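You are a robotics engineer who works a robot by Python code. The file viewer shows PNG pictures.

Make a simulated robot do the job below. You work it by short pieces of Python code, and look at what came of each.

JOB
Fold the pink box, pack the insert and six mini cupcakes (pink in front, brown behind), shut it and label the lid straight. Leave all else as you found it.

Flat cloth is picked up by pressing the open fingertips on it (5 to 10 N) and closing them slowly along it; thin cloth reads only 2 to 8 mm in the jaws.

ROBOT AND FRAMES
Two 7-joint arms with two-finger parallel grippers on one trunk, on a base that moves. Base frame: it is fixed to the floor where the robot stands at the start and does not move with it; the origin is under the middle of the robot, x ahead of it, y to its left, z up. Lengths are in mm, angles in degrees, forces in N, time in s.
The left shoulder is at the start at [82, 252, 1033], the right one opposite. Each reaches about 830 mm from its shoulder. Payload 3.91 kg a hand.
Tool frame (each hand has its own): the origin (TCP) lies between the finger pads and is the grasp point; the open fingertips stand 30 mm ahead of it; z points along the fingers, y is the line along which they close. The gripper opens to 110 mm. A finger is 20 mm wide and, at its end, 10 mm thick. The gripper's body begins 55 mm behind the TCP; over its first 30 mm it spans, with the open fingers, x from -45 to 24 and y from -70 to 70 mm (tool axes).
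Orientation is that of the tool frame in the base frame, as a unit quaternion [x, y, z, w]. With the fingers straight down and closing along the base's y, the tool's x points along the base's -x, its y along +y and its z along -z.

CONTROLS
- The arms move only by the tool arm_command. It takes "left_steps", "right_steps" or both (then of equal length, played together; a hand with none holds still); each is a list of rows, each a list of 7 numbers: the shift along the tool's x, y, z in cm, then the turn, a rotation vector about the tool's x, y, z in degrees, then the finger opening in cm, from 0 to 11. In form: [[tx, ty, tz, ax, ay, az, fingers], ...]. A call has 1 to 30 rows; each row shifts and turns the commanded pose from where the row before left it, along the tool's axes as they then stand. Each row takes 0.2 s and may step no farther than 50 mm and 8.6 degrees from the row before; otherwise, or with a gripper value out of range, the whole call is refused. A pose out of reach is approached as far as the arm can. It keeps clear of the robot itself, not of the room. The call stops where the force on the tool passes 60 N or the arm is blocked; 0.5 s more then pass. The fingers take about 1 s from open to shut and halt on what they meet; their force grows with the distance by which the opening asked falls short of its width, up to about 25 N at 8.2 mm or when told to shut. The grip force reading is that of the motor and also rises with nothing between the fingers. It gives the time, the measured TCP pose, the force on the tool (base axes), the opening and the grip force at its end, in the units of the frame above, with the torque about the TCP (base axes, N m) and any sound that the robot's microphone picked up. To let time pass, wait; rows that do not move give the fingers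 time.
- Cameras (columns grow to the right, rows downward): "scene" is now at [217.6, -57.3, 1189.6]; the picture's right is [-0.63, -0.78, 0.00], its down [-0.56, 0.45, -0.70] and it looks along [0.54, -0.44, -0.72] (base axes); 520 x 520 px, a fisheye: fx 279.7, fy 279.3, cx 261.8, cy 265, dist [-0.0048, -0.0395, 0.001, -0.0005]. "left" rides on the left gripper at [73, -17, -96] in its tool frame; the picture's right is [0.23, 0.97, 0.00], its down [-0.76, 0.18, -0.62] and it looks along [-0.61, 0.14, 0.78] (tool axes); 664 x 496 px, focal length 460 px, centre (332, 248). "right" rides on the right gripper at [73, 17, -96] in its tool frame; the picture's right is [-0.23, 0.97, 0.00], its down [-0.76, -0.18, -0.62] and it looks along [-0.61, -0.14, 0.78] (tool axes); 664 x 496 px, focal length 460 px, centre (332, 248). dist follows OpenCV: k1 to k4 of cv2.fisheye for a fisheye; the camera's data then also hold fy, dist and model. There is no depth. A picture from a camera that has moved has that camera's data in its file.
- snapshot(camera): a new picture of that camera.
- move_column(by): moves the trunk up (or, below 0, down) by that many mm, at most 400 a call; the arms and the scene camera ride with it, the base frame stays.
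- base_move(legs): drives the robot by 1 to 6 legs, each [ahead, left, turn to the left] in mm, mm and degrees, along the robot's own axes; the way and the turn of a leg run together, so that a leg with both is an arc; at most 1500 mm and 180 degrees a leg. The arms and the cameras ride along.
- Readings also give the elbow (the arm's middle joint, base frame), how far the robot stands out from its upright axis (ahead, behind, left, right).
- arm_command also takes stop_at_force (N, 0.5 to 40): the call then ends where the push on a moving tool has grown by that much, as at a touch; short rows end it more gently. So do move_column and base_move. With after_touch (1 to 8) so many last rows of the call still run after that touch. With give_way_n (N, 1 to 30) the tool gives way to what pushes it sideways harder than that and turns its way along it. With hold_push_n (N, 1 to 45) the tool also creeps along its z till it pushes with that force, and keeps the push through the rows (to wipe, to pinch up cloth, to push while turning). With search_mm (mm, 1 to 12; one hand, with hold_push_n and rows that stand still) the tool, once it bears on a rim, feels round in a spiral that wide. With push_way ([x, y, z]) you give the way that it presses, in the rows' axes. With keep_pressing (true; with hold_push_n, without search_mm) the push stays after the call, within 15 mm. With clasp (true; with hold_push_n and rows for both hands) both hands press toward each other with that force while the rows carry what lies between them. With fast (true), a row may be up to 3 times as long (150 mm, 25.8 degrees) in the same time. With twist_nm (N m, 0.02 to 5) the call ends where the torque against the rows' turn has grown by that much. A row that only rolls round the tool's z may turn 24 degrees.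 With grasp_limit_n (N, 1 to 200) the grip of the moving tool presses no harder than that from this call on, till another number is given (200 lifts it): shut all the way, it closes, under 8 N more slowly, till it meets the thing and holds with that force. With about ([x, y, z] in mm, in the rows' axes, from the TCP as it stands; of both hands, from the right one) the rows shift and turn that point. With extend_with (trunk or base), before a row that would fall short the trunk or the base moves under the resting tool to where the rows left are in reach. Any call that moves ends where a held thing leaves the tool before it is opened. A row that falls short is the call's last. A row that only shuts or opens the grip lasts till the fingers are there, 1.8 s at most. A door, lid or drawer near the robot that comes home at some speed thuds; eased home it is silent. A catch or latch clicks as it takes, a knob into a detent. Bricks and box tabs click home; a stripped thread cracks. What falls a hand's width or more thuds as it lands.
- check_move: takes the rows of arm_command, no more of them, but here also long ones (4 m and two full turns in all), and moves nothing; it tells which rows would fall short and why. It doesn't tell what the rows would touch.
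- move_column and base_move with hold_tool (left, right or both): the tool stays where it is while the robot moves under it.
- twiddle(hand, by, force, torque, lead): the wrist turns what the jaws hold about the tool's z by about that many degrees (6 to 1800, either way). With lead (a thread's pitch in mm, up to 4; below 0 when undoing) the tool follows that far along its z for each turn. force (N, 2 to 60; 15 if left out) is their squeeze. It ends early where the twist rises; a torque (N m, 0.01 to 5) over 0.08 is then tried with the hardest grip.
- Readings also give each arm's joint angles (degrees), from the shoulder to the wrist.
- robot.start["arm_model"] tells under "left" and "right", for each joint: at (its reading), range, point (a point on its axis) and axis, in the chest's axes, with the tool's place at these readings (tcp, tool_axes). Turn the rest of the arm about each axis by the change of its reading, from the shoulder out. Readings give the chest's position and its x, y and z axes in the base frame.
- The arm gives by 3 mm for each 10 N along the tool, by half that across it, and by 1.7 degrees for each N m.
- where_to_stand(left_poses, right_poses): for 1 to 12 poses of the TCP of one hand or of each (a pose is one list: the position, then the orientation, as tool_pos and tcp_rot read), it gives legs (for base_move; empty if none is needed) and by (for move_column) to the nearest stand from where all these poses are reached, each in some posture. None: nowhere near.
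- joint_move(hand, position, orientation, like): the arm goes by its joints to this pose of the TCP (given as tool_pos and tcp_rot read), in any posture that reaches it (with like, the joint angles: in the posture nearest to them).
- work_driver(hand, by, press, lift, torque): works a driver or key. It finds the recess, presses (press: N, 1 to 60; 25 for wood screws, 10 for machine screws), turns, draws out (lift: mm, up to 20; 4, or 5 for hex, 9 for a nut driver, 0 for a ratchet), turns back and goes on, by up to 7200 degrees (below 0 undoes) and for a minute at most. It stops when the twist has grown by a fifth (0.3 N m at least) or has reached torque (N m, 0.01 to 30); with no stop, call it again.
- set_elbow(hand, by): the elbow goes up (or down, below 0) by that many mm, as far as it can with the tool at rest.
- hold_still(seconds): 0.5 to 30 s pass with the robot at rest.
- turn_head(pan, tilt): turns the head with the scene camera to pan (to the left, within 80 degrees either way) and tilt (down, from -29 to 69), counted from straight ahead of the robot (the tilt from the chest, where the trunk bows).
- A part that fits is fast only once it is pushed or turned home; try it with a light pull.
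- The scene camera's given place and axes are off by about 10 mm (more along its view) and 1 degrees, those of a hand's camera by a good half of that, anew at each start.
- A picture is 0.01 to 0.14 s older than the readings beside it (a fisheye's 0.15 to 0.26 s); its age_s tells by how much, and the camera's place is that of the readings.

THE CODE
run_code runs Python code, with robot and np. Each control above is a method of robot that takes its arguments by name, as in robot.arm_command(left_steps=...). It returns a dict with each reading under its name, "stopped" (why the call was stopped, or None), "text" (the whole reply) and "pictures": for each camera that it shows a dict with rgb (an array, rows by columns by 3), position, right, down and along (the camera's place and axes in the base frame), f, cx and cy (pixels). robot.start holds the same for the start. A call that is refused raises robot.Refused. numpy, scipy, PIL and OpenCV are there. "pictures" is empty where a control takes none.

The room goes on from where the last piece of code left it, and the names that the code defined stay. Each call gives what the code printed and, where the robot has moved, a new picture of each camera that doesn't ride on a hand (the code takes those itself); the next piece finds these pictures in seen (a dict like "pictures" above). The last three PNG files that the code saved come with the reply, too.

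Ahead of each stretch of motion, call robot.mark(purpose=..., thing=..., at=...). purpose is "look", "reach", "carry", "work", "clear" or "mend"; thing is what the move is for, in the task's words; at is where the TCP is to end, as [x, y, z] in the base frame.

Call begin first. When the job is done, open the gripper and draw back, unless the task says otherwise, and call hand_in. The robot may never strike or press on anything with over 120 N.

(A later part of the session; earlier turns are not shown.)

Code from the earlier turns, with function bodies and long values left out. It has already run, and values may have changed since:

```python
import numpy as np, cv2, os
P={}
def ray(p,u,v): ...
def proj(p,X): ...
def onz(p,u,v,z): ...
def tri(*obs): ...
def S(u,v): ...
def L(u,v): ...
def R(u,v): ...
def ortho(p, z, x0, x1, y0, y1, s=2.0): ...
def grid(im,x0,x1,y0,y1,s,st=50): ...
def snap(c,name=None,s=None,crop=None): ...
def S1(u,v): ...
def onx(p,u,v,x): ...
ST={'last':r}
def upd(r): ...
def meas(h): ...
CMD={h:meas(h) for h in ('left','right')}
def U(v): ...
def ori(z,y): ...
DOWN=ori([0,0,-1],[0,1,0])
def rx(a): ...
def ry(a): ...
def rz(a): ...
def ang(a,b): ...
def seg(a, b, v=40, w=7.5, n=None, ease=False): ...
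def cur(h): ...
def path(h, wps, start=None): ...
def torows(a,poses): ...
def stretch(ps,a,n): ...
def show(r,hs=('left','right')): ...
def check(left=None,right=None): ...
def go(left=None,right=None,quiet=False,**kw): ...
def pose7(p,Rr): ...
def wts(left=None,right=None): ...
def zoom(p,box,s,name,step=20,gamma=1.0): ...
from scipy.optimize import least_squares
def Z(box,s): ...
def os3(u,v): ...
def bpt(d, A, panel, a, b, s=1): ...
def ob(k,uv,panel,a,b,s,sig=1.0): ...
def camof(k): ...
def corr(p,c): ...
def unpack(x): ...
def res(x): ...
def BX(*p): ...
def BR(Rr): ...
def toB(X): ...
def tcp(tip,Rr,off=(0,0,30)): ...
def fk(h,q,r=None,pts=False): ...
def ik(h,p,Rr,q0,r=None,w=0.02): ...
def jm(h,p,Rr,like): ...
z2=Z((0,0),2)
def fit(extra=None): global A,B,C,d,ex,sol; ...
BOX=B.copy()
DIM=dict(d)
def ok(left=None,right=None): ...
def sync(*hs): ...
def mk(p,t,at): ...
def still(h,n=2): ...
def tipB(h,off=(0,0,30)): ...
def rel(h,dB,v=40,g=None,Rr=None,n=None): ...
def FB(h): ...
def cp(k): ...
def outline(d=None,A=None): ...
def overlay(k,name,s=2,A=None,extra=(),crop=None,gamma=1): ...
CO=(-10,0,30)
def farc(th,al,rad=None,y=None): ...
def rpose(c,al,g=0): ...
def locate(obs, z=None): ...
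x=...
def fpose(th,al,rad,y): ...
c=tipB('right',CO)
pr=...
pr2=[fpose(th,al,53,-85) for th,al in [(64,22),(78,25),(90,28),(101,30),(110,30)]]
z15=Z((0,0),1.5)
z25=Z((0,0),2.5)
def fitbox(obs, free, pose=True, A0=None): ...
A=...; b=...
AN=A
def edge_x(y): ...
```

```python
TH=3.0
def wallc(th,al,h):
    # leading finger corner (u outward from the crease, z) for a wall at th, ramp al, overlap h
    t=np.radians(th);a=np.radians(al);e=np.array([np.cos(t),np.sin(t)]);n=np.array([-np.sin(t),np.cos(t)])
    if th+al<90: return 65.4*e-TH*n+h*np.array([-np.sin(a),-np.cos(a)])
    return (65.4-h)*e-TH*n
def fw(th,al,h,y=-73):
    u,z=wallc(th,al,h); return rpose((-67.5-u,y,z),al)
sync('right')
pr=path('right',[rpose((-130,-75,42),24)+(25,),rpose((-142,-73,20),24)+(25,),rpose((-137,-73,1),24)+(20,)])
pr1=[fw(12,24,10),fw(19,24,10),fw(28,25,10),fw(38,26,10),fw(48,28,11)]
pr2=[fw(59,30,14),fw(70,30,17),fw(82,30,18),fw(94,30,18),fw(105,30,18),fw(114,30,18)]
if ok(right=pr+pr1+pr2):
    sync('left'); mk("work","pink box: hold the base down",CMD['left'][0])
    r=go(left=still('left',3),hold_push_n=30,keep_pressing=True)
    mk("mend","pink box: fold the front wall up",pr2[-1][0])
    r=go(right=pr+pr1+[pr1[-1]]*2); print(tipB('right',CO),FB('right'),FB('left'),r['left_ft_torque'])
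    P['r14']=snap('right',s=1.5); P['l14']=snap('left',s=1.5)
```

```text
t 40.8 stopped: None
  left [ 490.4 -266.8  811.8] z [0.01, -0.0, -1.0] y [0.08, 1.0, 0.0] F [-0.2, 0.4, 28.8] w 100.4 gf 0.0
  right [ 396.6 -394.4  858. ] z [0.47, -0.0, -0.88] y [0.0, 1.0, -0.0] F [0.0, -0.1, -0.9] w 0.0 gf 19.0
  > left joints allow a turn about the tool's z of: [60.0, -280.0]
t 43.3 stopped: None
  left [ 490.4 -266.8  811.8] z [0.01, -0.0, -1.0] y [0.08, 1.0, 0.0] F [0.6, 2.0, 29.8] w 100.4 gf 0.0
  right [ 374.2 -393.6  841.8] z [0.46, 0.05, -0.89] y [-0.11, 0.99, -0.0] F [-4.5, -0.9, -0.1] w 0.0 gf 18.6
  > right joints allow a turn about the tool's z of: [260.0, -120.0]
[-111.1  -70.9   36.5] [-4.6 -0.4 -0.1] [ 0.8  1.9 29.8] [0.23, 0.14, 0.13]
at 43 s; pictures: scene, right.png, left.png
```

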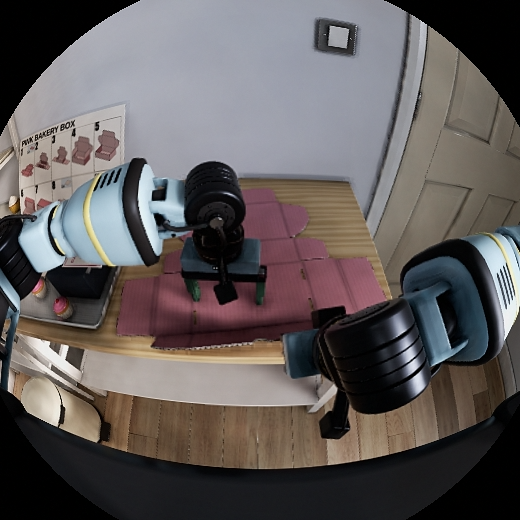

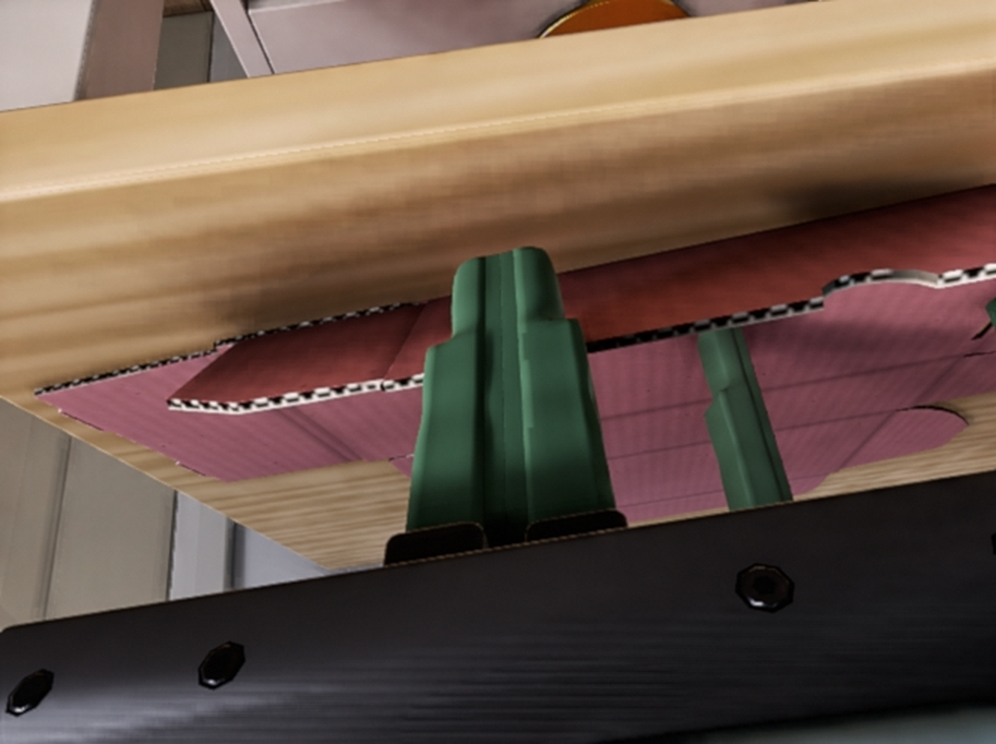

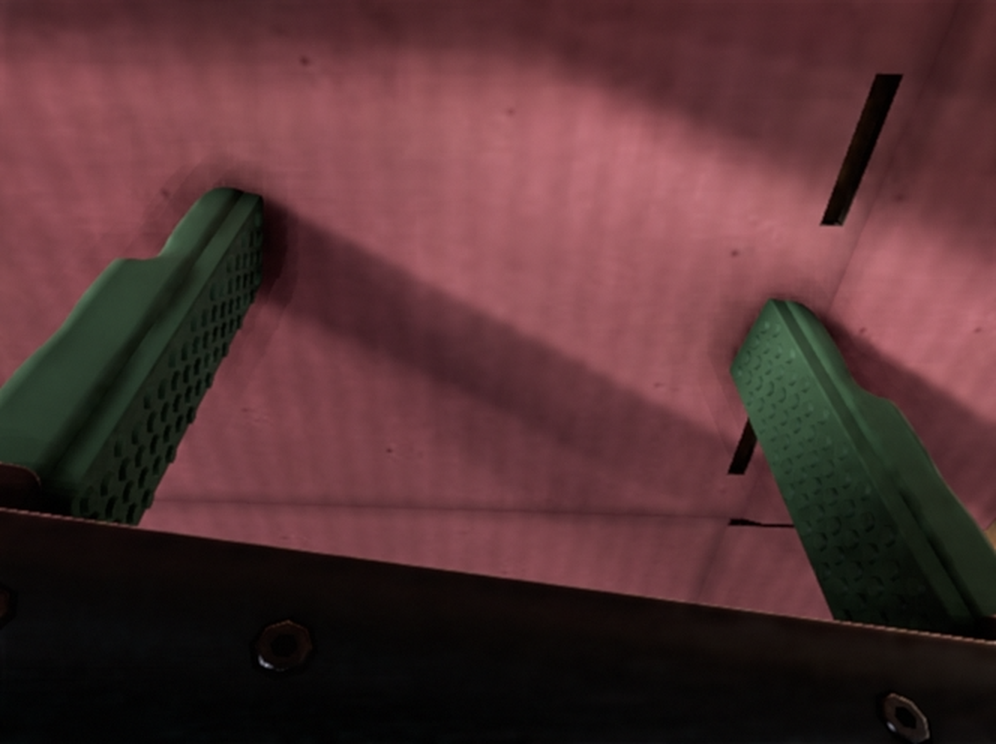

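```python
pr2[-1]=fw(116,30,18)
mk("work","pink box: fold the front wall up",pr2[-1][0])
r=go(right=pr2+[pr2[-1]]*2); print(tipB('right',CO),FB('right'),FB('left'))
P['r15']=snap('right',s=1.5); P['l15']=snap('left',s=1.5)
```

```text
t 45.1 stopped: None
  left [ 490.4 -266.8  811.8] z [0.01, -0.0, -1.0] y [0.08, 1.0, 0.0] F [1.2, 1.1, 30.6] w 100.4 gf 0.1
  right [ 431.2 -390.   850.2] z [0.49, 0.05, -0.87] y [-0.11, 0.99, 0.0] F [-4.0, 0.5, 0.8] w 0.0 gf 18.2
  > right joints allow a turn about the tool's z of: [280.0, -110.0]
[-53.3 -73.3  45.7] [-3.9  0.9  0.8] [ 1.3  1.  30.6]
at 45 s; pictures: scene, right.png, left.png
```

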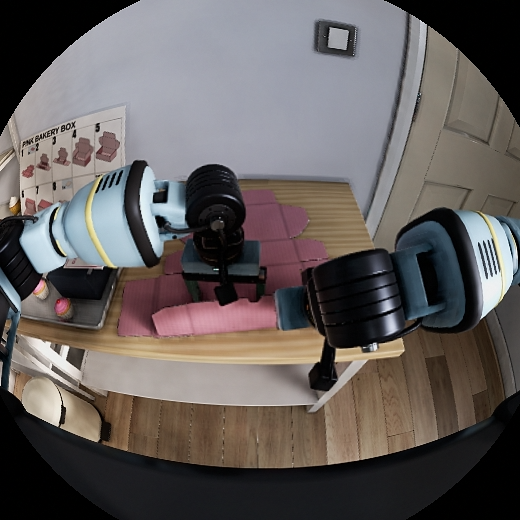

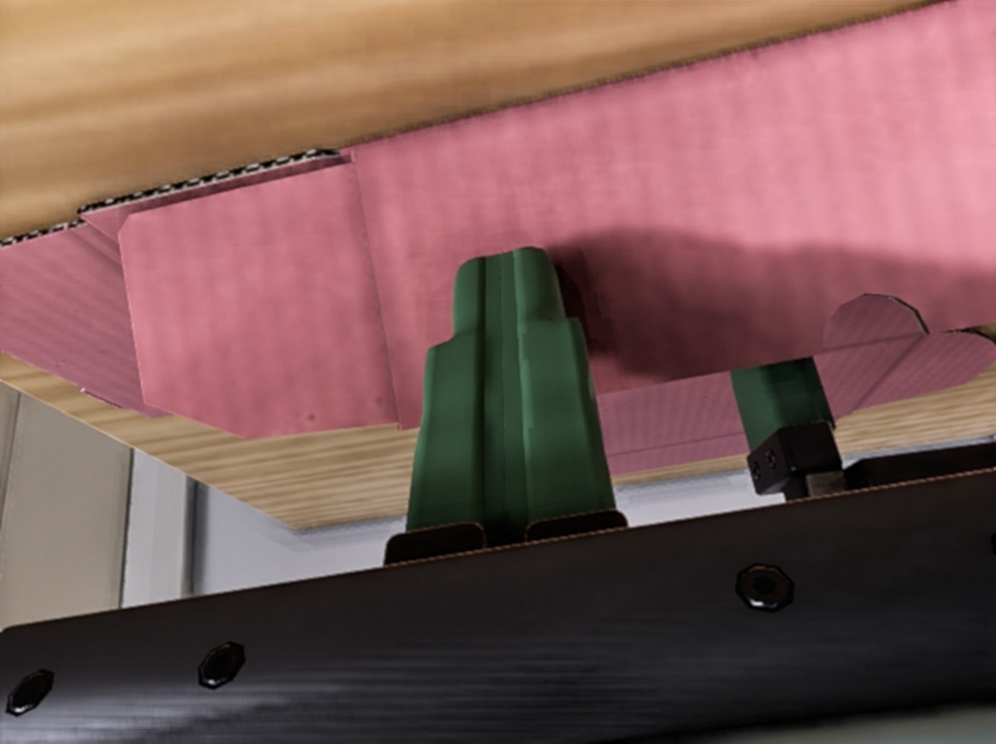

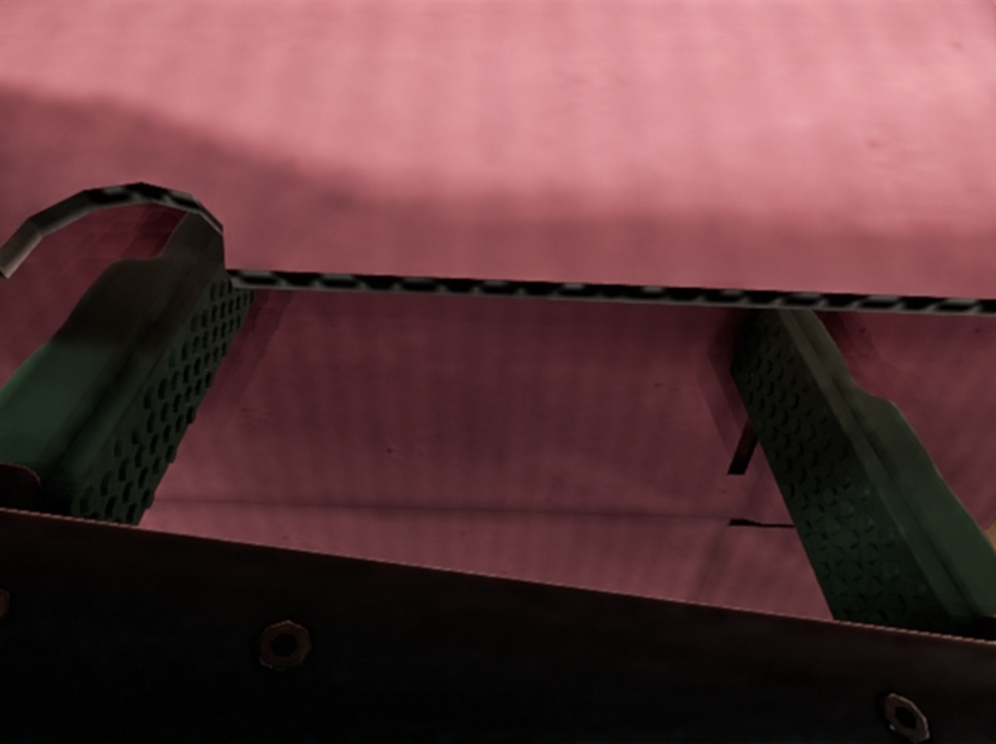

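```python
b,A=fitbox([('l15',z15(233,288),'front','Hf','nw',1),('l15',z15(10,277),'front','Hf','nw',-1)],['front'],pose=False)
print(toB(tri((cp('l15'),*z15(226,269)),(cp('r15'),*z15(926,334)))[0]),toB(tri((cp('l15'),*z15(0,262)),(cp('r15'),*z15(827,353)))[0]))
mk("clear","pink box: front wall",fw(80,30,18)[0])
r=go(right=[fw(104,30,18),fw(92,30,18),fw(80,30,18),fw(80,30,18)]); print(tipB('right',CO),FB('right'))
P['r16']=snap('right',s=1.5); P['l16']=snap('left',s=1.5)
```

```text
pose [ 500. -309.    6.] {'front': -606.1} res [-9.9  1.9 -5.4  3.8]
[-43.3  11.7  61.2] [-44.1  -9.5  62. ]
t 46.7 stopped: None
  left [ 490.4 -266.8  811.8] z [0.01, -0.0, -1.0] y [0.08, 1.0, 0.0] F [0.5, 0.9, 30.5] w 100.4 gf 0.0
  right [ 405.4 -390.7  850.7] z [0.5, 0.05, -0.87] y [-0.11, 0.99, 0.0] F [-1.7, 0.4, 0.1] w 0.0 gf 18.7
  > right joints allow a turn about the tool's z of: [270.0, -110.0]
[-78.9 -71.3  46.4] [-1.6  0.6  0.1]
at 47 s; pictures: scene, right.png, left.png
```

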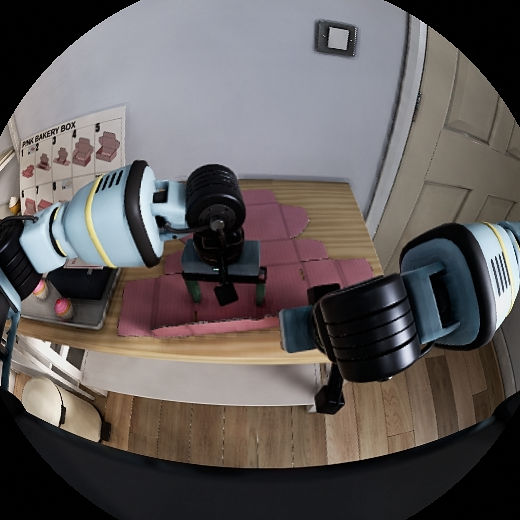

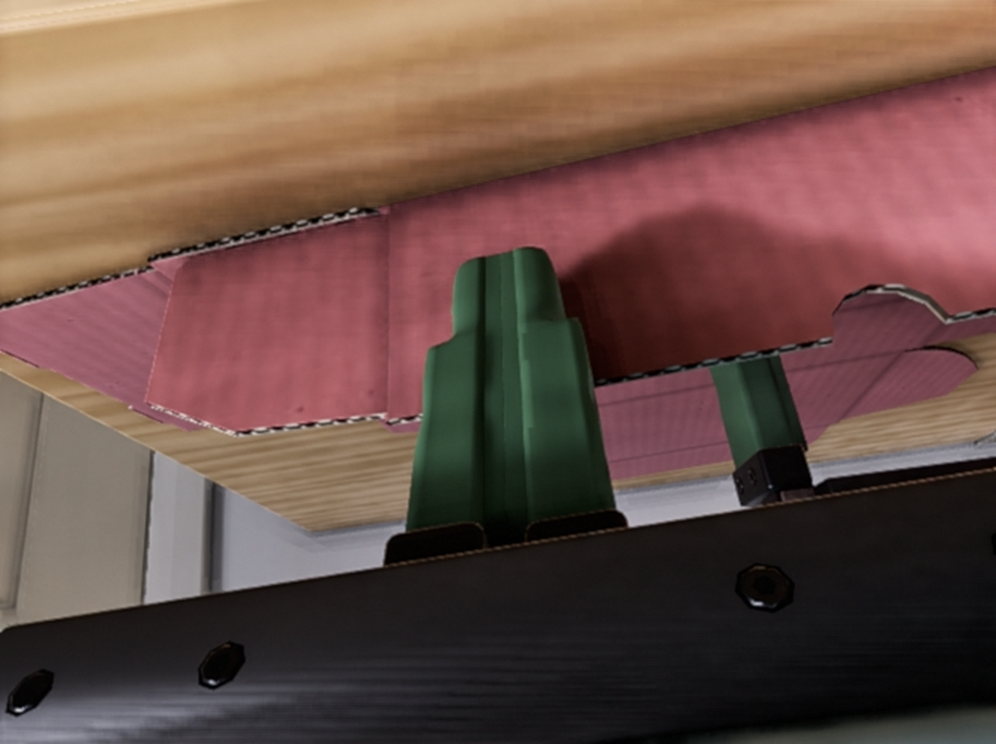

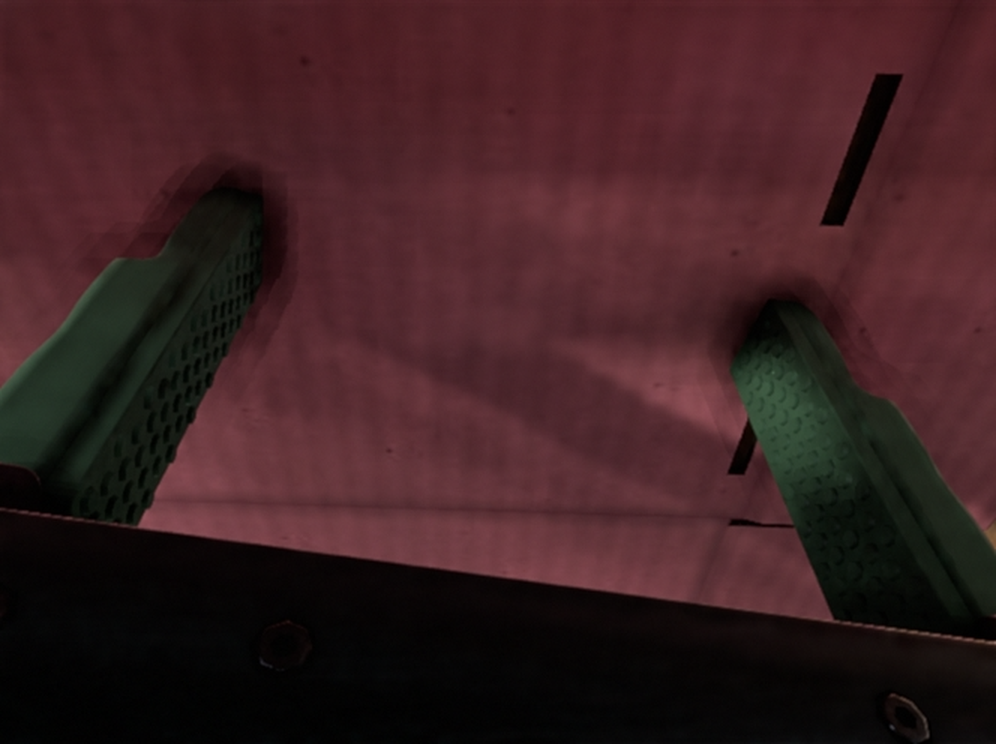

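```python
mk("clear","pink box: front wall",fw(52,30,16)[0])
r=go(right=[fw(66,30,17),fw(52,30,16)]); print(tipB('right',CO),FB('right'))
P['r17']=snap('right',s=1.5); P['s17']=snap('scene')
```

```text
t 47.6 stopped: None
  left [ 490.4 -266.8  811.8] z [0.01, -0.0, -1.0] y [0.08, 1.0, 0.0] F [-0.3, 1.5, 31.3] w 100.4 gf 0.0
  right [ 382.5 -393.4  841.5] z [0.5, 0.06, -0.86] y [-0.11, 0.99, 0.0] F [-0.3, 0.8, 0.5] w 0.0 gf 18.9
  > right joints allow a turn about the tool's z of: [260.0, -120.0]
[-101.9  -71.6   37.2] [-0.2  0.8  0.5]
at 48 s; pictures: scene, right.png, scene.png
```

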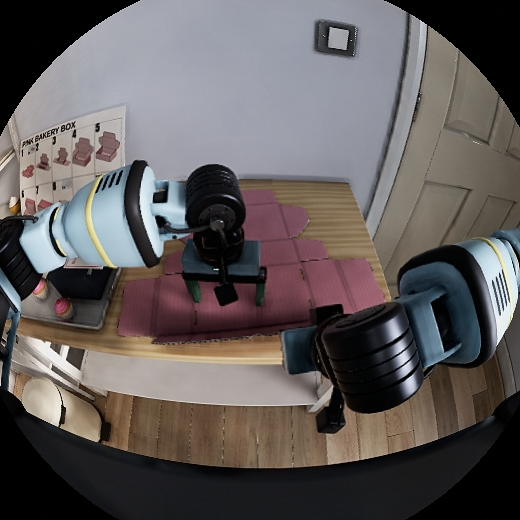

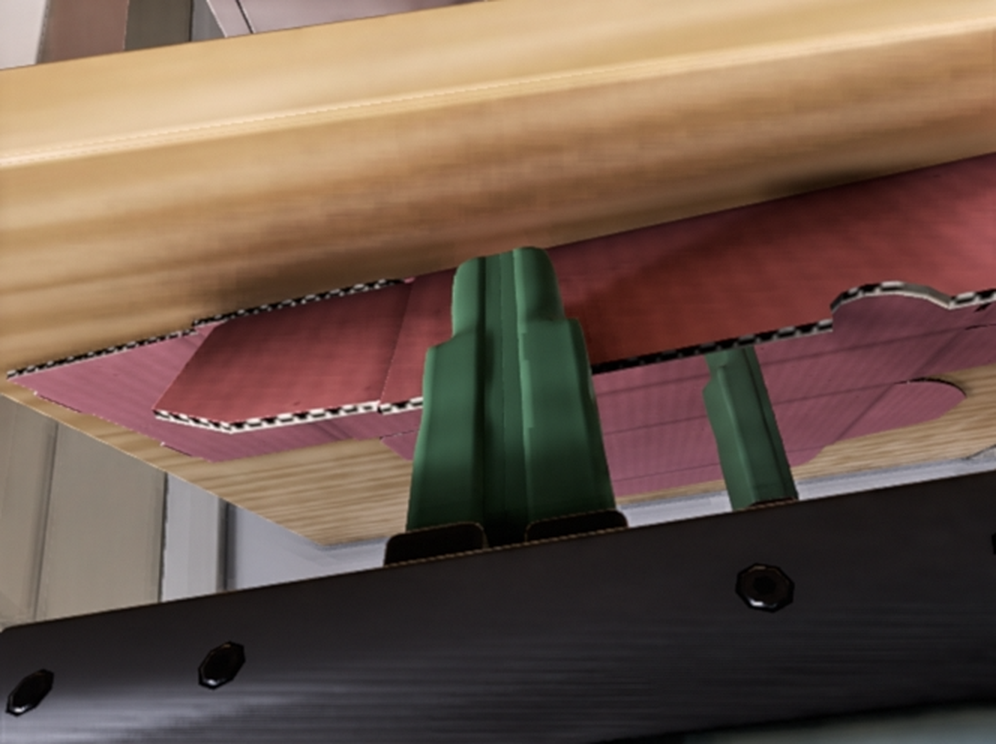

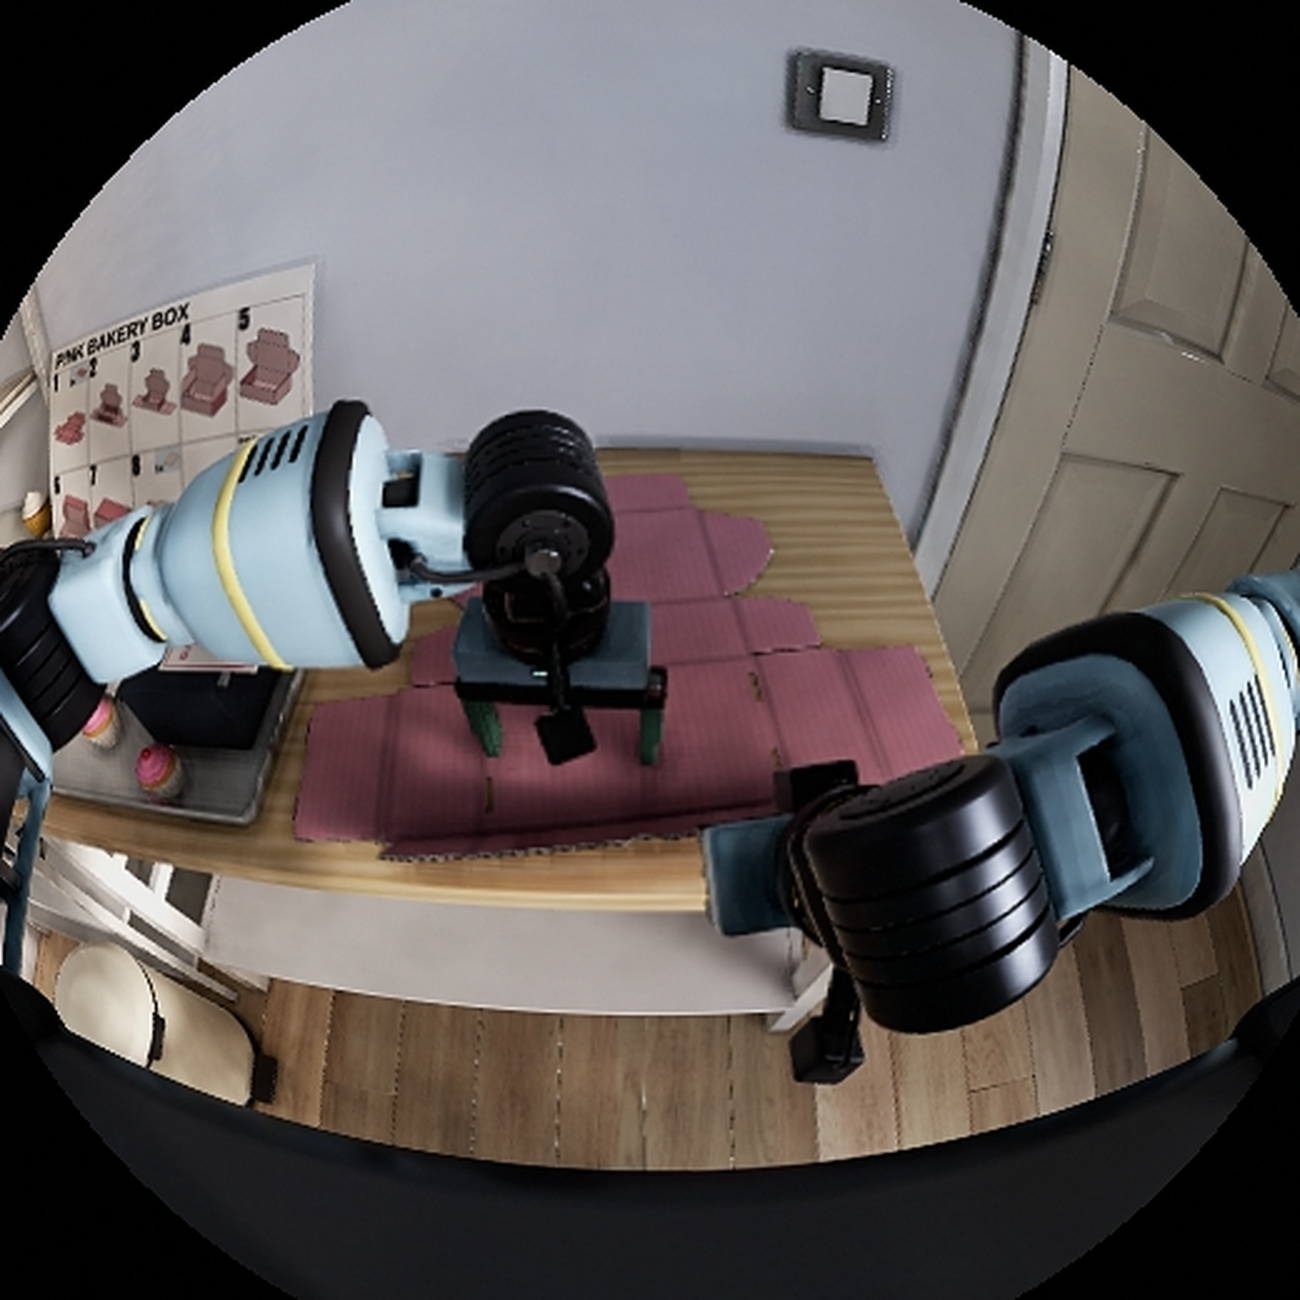

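```python
for k,a0,pts in [('r14',48,[(385,391),(823,310),(169,409)]),('r16',80,[(387,425),(831,345),(147,403)]),('r17',55,[(381,413),(832,331),(155,415)])]:
    fitbox([(k,z15(*pts[0]),'front','Hf','We',-1),(k,z15(*pts[1]),'front','Hf','nw',-1),(k,z15(*pts[2]),'fe','Ee','E',-1)],['front'],pose=False,A0={**AN,'front':a0})
sync('left')
pl=path('left',[(BX(-3,42,40),None,100,12),(BX(23,38,38),BR(DOWN),100,14),(BX(24,38,33),BR(DOWN),100,10)])
pr=[fw(th,30,h,-80) for th,h in [(66,17),(80,18),(94,18),(108,17),(121,15),(133,12),(144,10),(153,9)]]
if ok(left=pl) and ok(right=pr):
    mk("reach","pink box: hold the base further back",pl[-1][0])
    r=go(left=pl,quiet=True); 
    mk("work","pink box: hold the base down",BX(24,38,29))
    r=go(left=still('left',3),hold_push_n=28,keep_pressing=True); print(tipB('left'))
    if ok(right=pr):
        mk("work","pink box: crease the front wall",pr[-1][0])
        r=go(right=pr+[pr[-1]]*3); print(tipB('right',CO),FB('right'),FB('left'))
        r=upd(robot.hold_still(seconds=2)); print(FB('right'))
        r=upd(robot.hold_still(seconds=2)); print(FB('right'))
        P['r18']=snap('right',s=1.5); P['l18']=snap('left',s=1.5)
```

```text
pose [ 500. -309.    6.] {'front': 47.0} res [ 0.6  0.1 -2.   0.1  4.1 -1.8]
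pose [ 500. -309.    6.] {'front': 81.8} res [ 4.2 -3.2 -3.4 -3.   8.  -0.6]
pose [ 500. -309.    6.] {'front': 55.5} res [-2.   0.5 -3.8 -0.8  1.2  0.9]
t 49.4 stopped: None
  left [ 515.2 -269.3  812.2] z [-0.01, -0.0, -1.0] y [-0.09, 1.0, 0.0] F [-9.1, 1.5, 29.5] w 100.3 gf 0.1
  right [ 381.5 -394.4  841.8] z [0.5, 0.05, -0.86] y [-0.11, 0.99, 0.0] F [0.8, -0.4, -0.7] w 0.0 gf 19.2
  > left joints allow a turn about the tool's z of: [70.0, -280.0]
[19.  37.9 -1.2]
t 51.7 stopped: None
  left [ 515.7 -269.4  812.2] z [-0.0, -0.0, -1.0] y [-0.09, 1.0, 0.0] F [-6.8, 1.0, 29.4] w 100.3 gf 0.1
  right [ 465.8 -391.3  837.2] z [0.51, 0.06, -0.86] y [-0.11, 0.99, 0.0] F [-4.1, -0.8, 5.2] w 0.0 gf 18.8
  > right joints allow a turn about the tool's z of: [290.0, -110.0]
[-18.7 -78.1  33.1] [-4.2 -0.4  5.2] [-6.7  1.7 29.4]
[-3.3  0.1  5.8]
[-2.3  0.3  5.4]
at 56 s; pictures: scene, right.png, left.png
```

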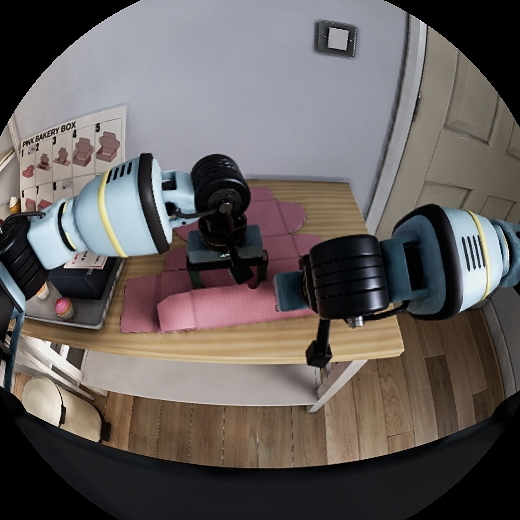

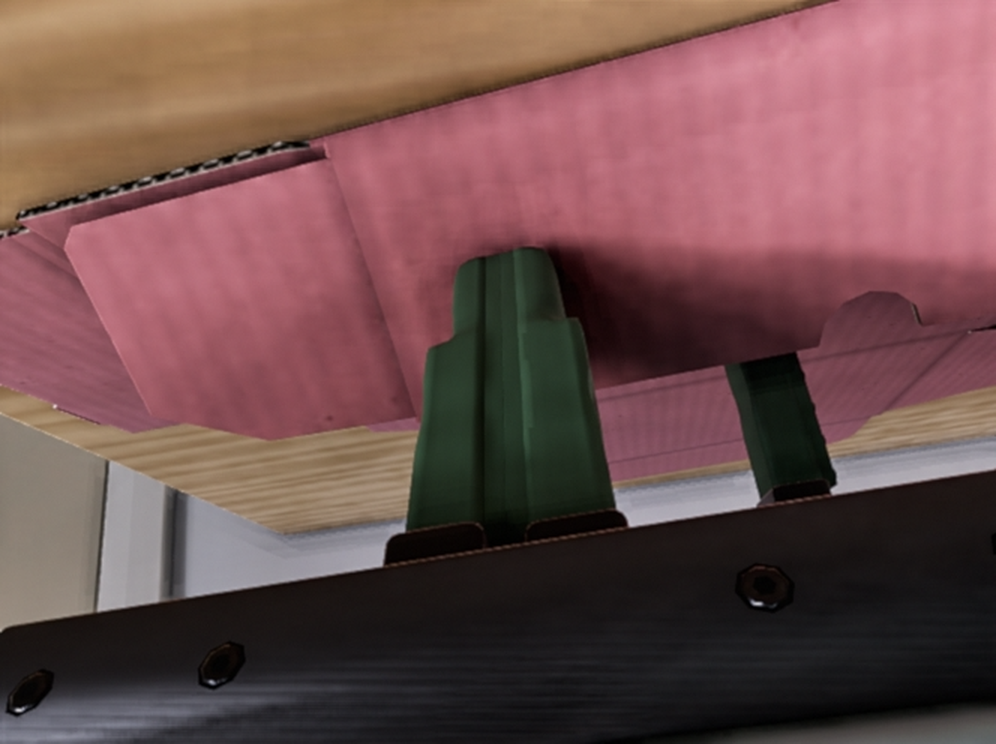

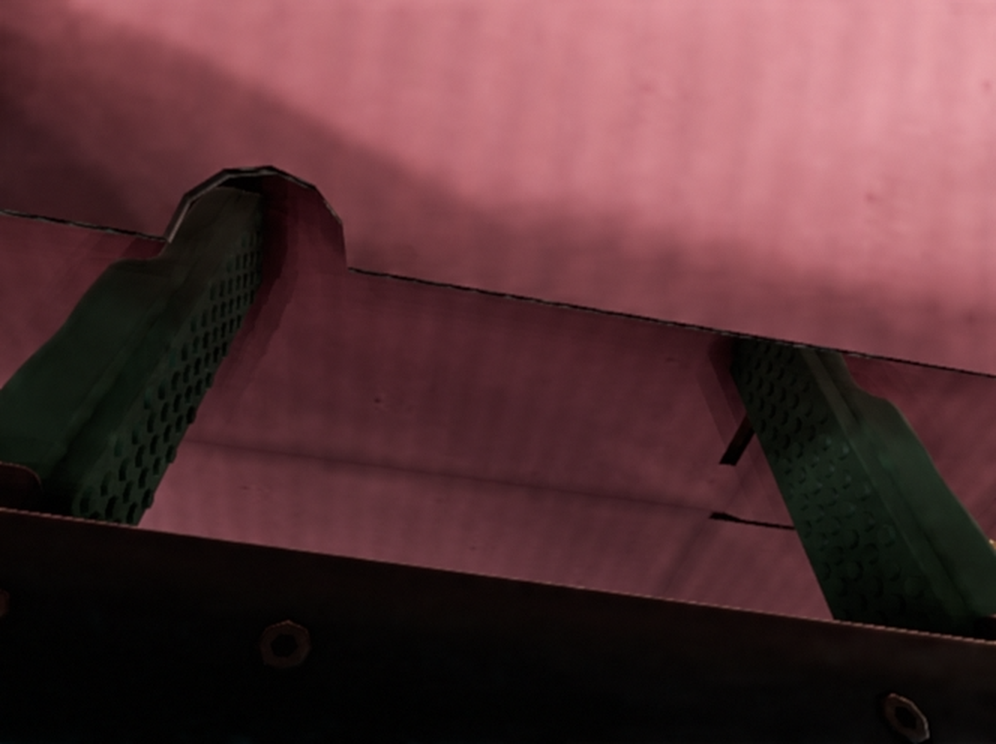

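```python
b,A=fitbox([('l18',z15(727,464),'base','sa+sl','sy',1),('l18',z15(711,512),'base','D','We',1),('r18',z15(18,218),'out','-Do','Ho',-1),('r18',z15(133,432),'inn','Di1','Hi',-1),('r18',z15(973,331),'base','D','We',1),
  ('l18',z15(347,268),'front','Hf','nw',1),('l18',z15(165,241),'front','Hf','nw',-1),('r18',z15(820,346),'front','Hf','nw',-1),('r18',z15(920,324),'front','Hf','nw',1)],['front'],A0={**AN,'front':145})
BOX[[0,1,3]]=b; AN=A
print(toB(tri((cp('l18'),*z15(347,266)),(cp('r18'),*z15(920,324)))[0]),toB(tri((cp('l18'),*z15(165,238)),(cp('r18'),*z15(820,346)))[0]))
print(tipB('left'),tipB('right',CO))
overlay('r18','a',s=1.5)
```

```text
pose [ 515.4 -309.9    6.4] {'front': 135.3} res [ -7.5   8.4  -7.3   8.5   5.2   1.    0.3  -2.7  66.3 -53.2   0.   -0.
  -0.1  -4.   -2.   -2.8   0.9  -1.1]
[-21.2  10.8  46.2] [-21.2 -10.7  47.1]
[ 5.1 38.8 -1.5] [-34.2 -75.4  32.9]
at 56 s; pictures: a.png
```

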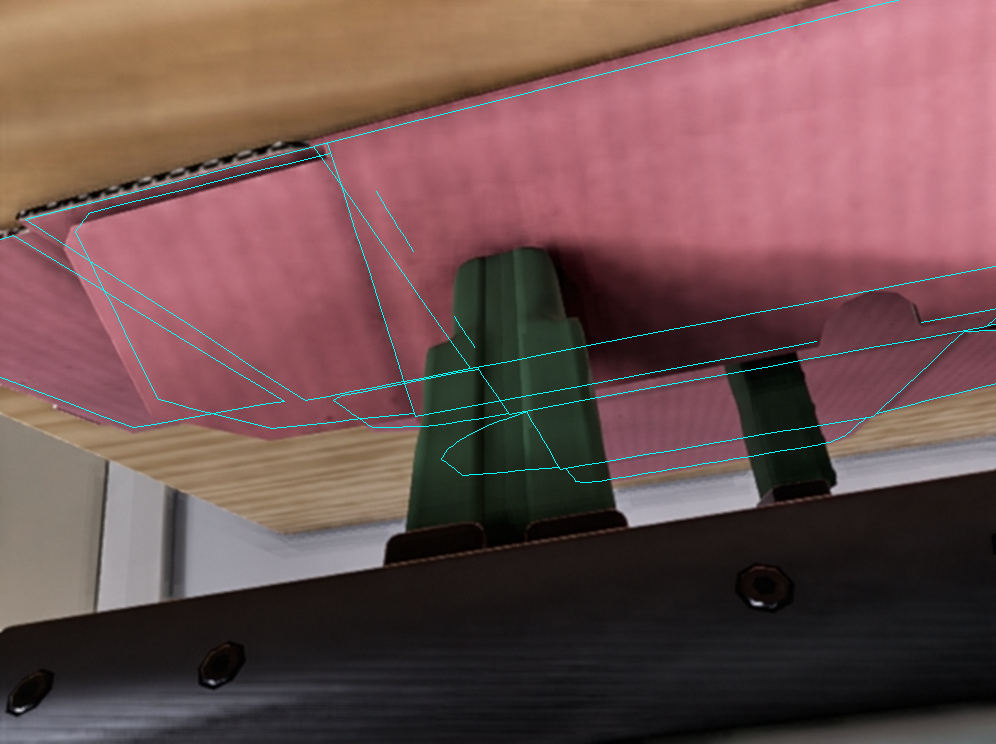

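```python
b,A=fitbox([('l18',z15(727,464),'base','sa+sl','sy',1),('l18',z15(711,512),'base','D','We',1),('r18',z15(18,218),'out','-Do','Ho',-1),('r18',z15(133,432),'inn','Di1','Hi',-1),('r18',z15(973,331),'back','Hb','We',1),('r18',z15(325,141),'base','-D','We',-1)],[])
BOX[[0,1,3]]=b
print(toB(tri((cp('l18'),*z15(347,266)),(cp('r18'),*z15(920,324)))[0]),tipB('left'),tipB('right',CO))
c=tipB('right',CO); cc=toB(CMD['right'][0]+CMD['right'][1].apply(CO)); print(cc)
pr=[fw(146,27,14,-78),fw(152,25,13,-78),fw(158,24,13,-78)]
if ok(right=pr):
    mk("work","pink box: crease the front wall",pr[-1][0])
    r=go(right=pr+[pr[-1]]*2); print(tipB('right',CO),FB('right'),FB('left'))
    P['r19']=snap('right',s=1.5); P['l19']=snap('left',s=1.5)
```

```text
pose [ 512.3 -310.1    7.1] {} res [-1.4  1.  -1.1  2.   0.8 -0.3  1.3 -3.1 15.1 -6.2 -3.  -2. ]
[-18.   10.9  46.2] [ 8.7 38.6 -1.5] [-32.  -75.2  32.9]
[-32.2 -77.   28.3]
t 56.8 stopped: None
  left [ 517.5 -270.1  812.9] z [0.0, 0.0, -1.0] y [-0.1, 0.99, 0.0] F [-2.7, -0.9, 29.0] w 99.9 gf 0.1
  right [ 476.6 -390.8  836.5] z [0.41, 0.05, -0.91] y [-0.13, 0.99, 0.0] F [-8.9, -1.2, 9.0] w 0.0 gf 18.7
  > right joints allow a turn about the tool's z of: [290.0, -80.0]
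[-24.  -75.6  29.8] [-9.  -0.1  9. ] [-2.8 -0.6 29. ]
at 57 s; pictures: scene, right.png, left.png
```

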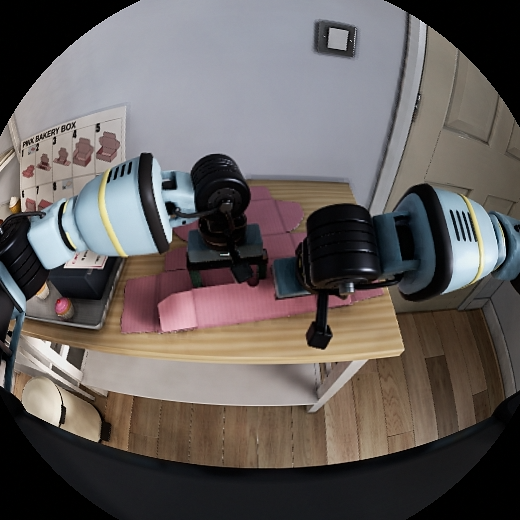

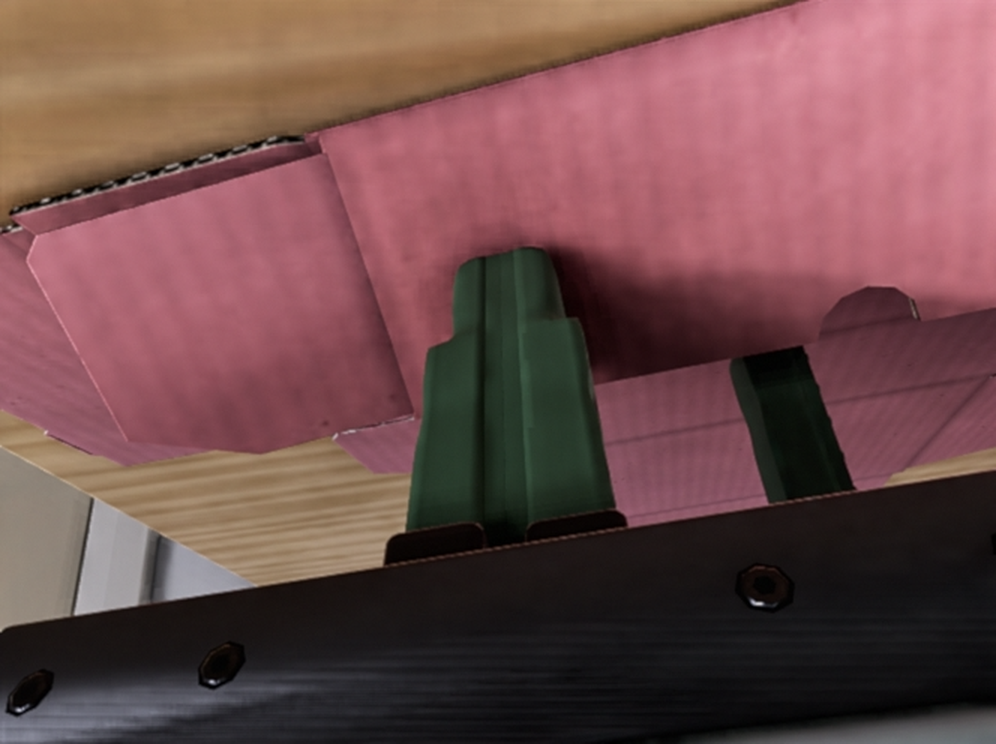

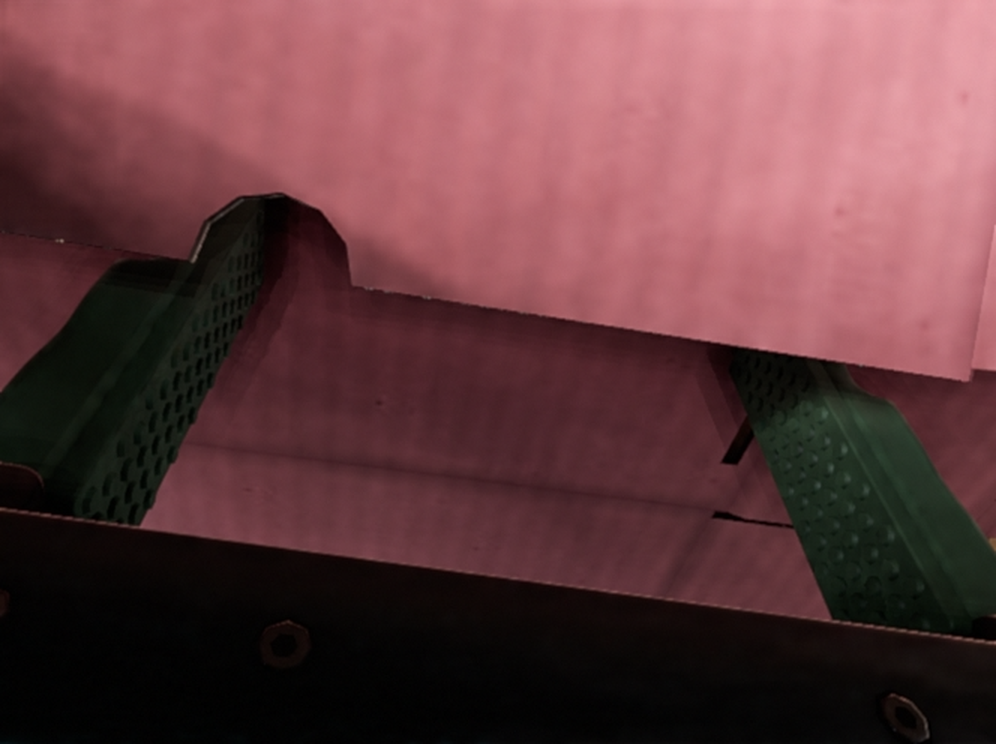

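```python
print(toB(tri((cp('l19'),*z15(352,286)),(cp('r19'),*z15(917,319)))[0]))
pr=[fw(th,al,h,-78) for th,al,h in [(140,26,14),(124,27,15),(108,28,15),(92,28,15),(78,28,14),(66,28,13)]]
mk("clear","pink box: front wall",pr[-1][0])
r=go(right=pr+[pr[-1]]*2); print(tipB('right',CO),FB('right'),FB('left'))
P['r20']=snap('right',s=1.5); P['s20']=snap('scene')
```

```text
[-6.3 11.  38.1]
t 59.1 stopped: None
  left [ 517.7 -270.1  812.9] z [-0.0, -0.0, -1.0] y [-0.1, 0.99, 0.0] F [-4.6, 0.8, 28.8] w 99.9 gf 0.1
  right [ 408.  -401.7  852.4] z [0.47, 0.06, -0.88] y [-0.12, 0.99, 0.0] F [0.4, 0.3, -1.0] w 0.0 gf 18.4
  > right joints allow a turn about the tool's z of: [270.0, -110.0]
[-91.8 -78.   47.3] [ 0.4  0.2 -1. ] [-4.5  1.4 28.8]
at 59 s; pictures: scene, right.png, scene.png
```

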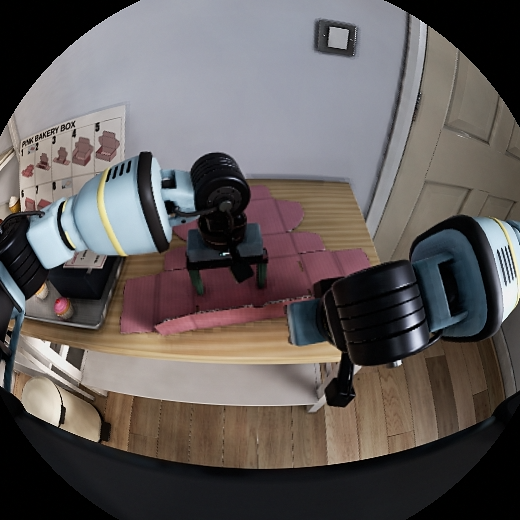

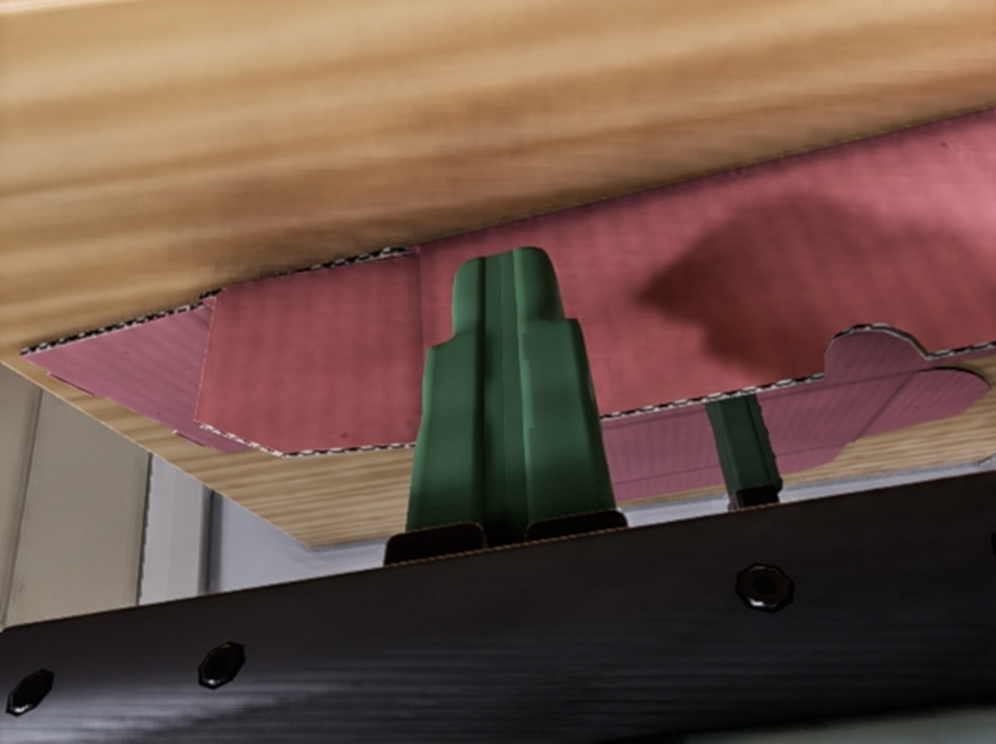

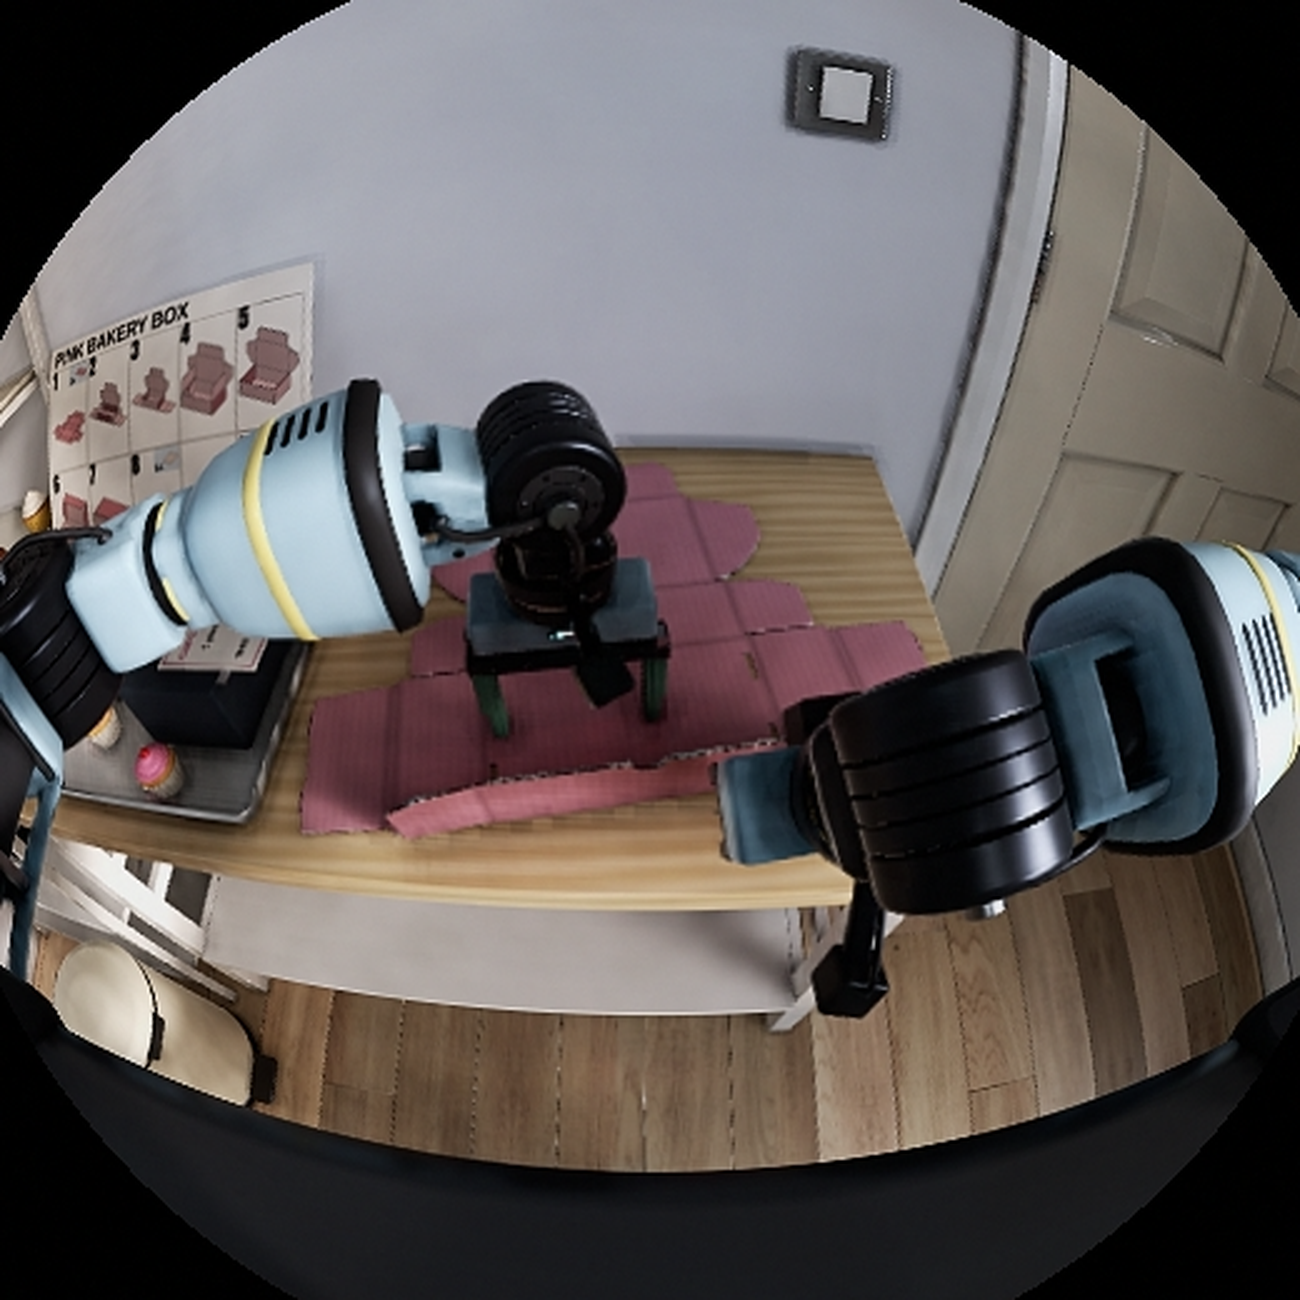

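```python
P['l20']=snap('left',s=1.5)
b,A=fitbox([('r20',z15(21,356),'inn','-Di1','Hi',-1),('r20',z15(201,300),'out','-Do','Ho',-1),('r20',z15(228,454),'inn','Di1','Hi',-1),('r20',z15(419,247),'base','-D','We',-1),('r20',z15(911,372),'lid','0','Lw',1),
 ('s20',z25(301,831),'inn','-Di1','Hi',1),('s20',z25(316,701),'inn','Di1','Hi',1),('s20',z25(904,622),'inn','Di1','Hi',-1),('s20',z25(723,581),'lid','0','Lw',-1),('s20',z25(753,508),'fl','Fa','Fl',-1),('s20',z25(750,665),'base','sa','sy',-1),
 ('r20',z15(824,378),'front','Hf','nw',-1),('r20',z15(927,359),'front','Hf','nw',1),('r20',z15(283,457),'fe','Eh','Ec',-1)],['front'],A0={**AN,'front':85})
BOX[[0,1,3]]=b; AN=A
overlay('l20','a',s=1.5); overlay('s20','b',s=4,crop=(90,160,400,400))
q0=np.array(ST['last']['right_joint angles'],float)
for nm,Rr,tp in [('vert',BR(DOWN),BX(200,-168,-3)),('vert cam left',BR(rz(-90)*DOWN),BX(200,-168,-3)),('lean10',BR(ry(-10)*DOWN),BX(200,-168,-3))]:
    print(nm,tp,ik('right',tcp(tp,Rr),Rr,q0))
```

```text
pose [ 517.1 -312.     7.8] {'front': 82.3} res [ 0.8 -4.   1.1 -2.1 -1.3 -4.   0.   0.3  2.  -1.   1.2 -1.3  1.7 -2.3
  0.8  0.4 -1.2  0.6 -0.8 -0.5  2.2  0.3 -3.  -2.3 -3.3 -2.1  5.9 -0.1]
vert [ 738.  -451.4  780.4] (array([ 121.2,   -3.5,  -92. ,   16.5,  -90.5,   80.2, -169. ]), 28.4)
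vert cam left [ 738.  -451.4  780.4] (array([ 120. ,   -6.1,  -78.8,   10.8, -102.8,   81.5,  -83.5]), 27.7)
lean10 [ 738.  -451.4  780.4] (array([ 120.8,   -2.5,  -90.8,   18.2,  -92.4,   76.3, -169. ]), 3.1)
at 59 s; pictures: left.png, a.png, b.png
```

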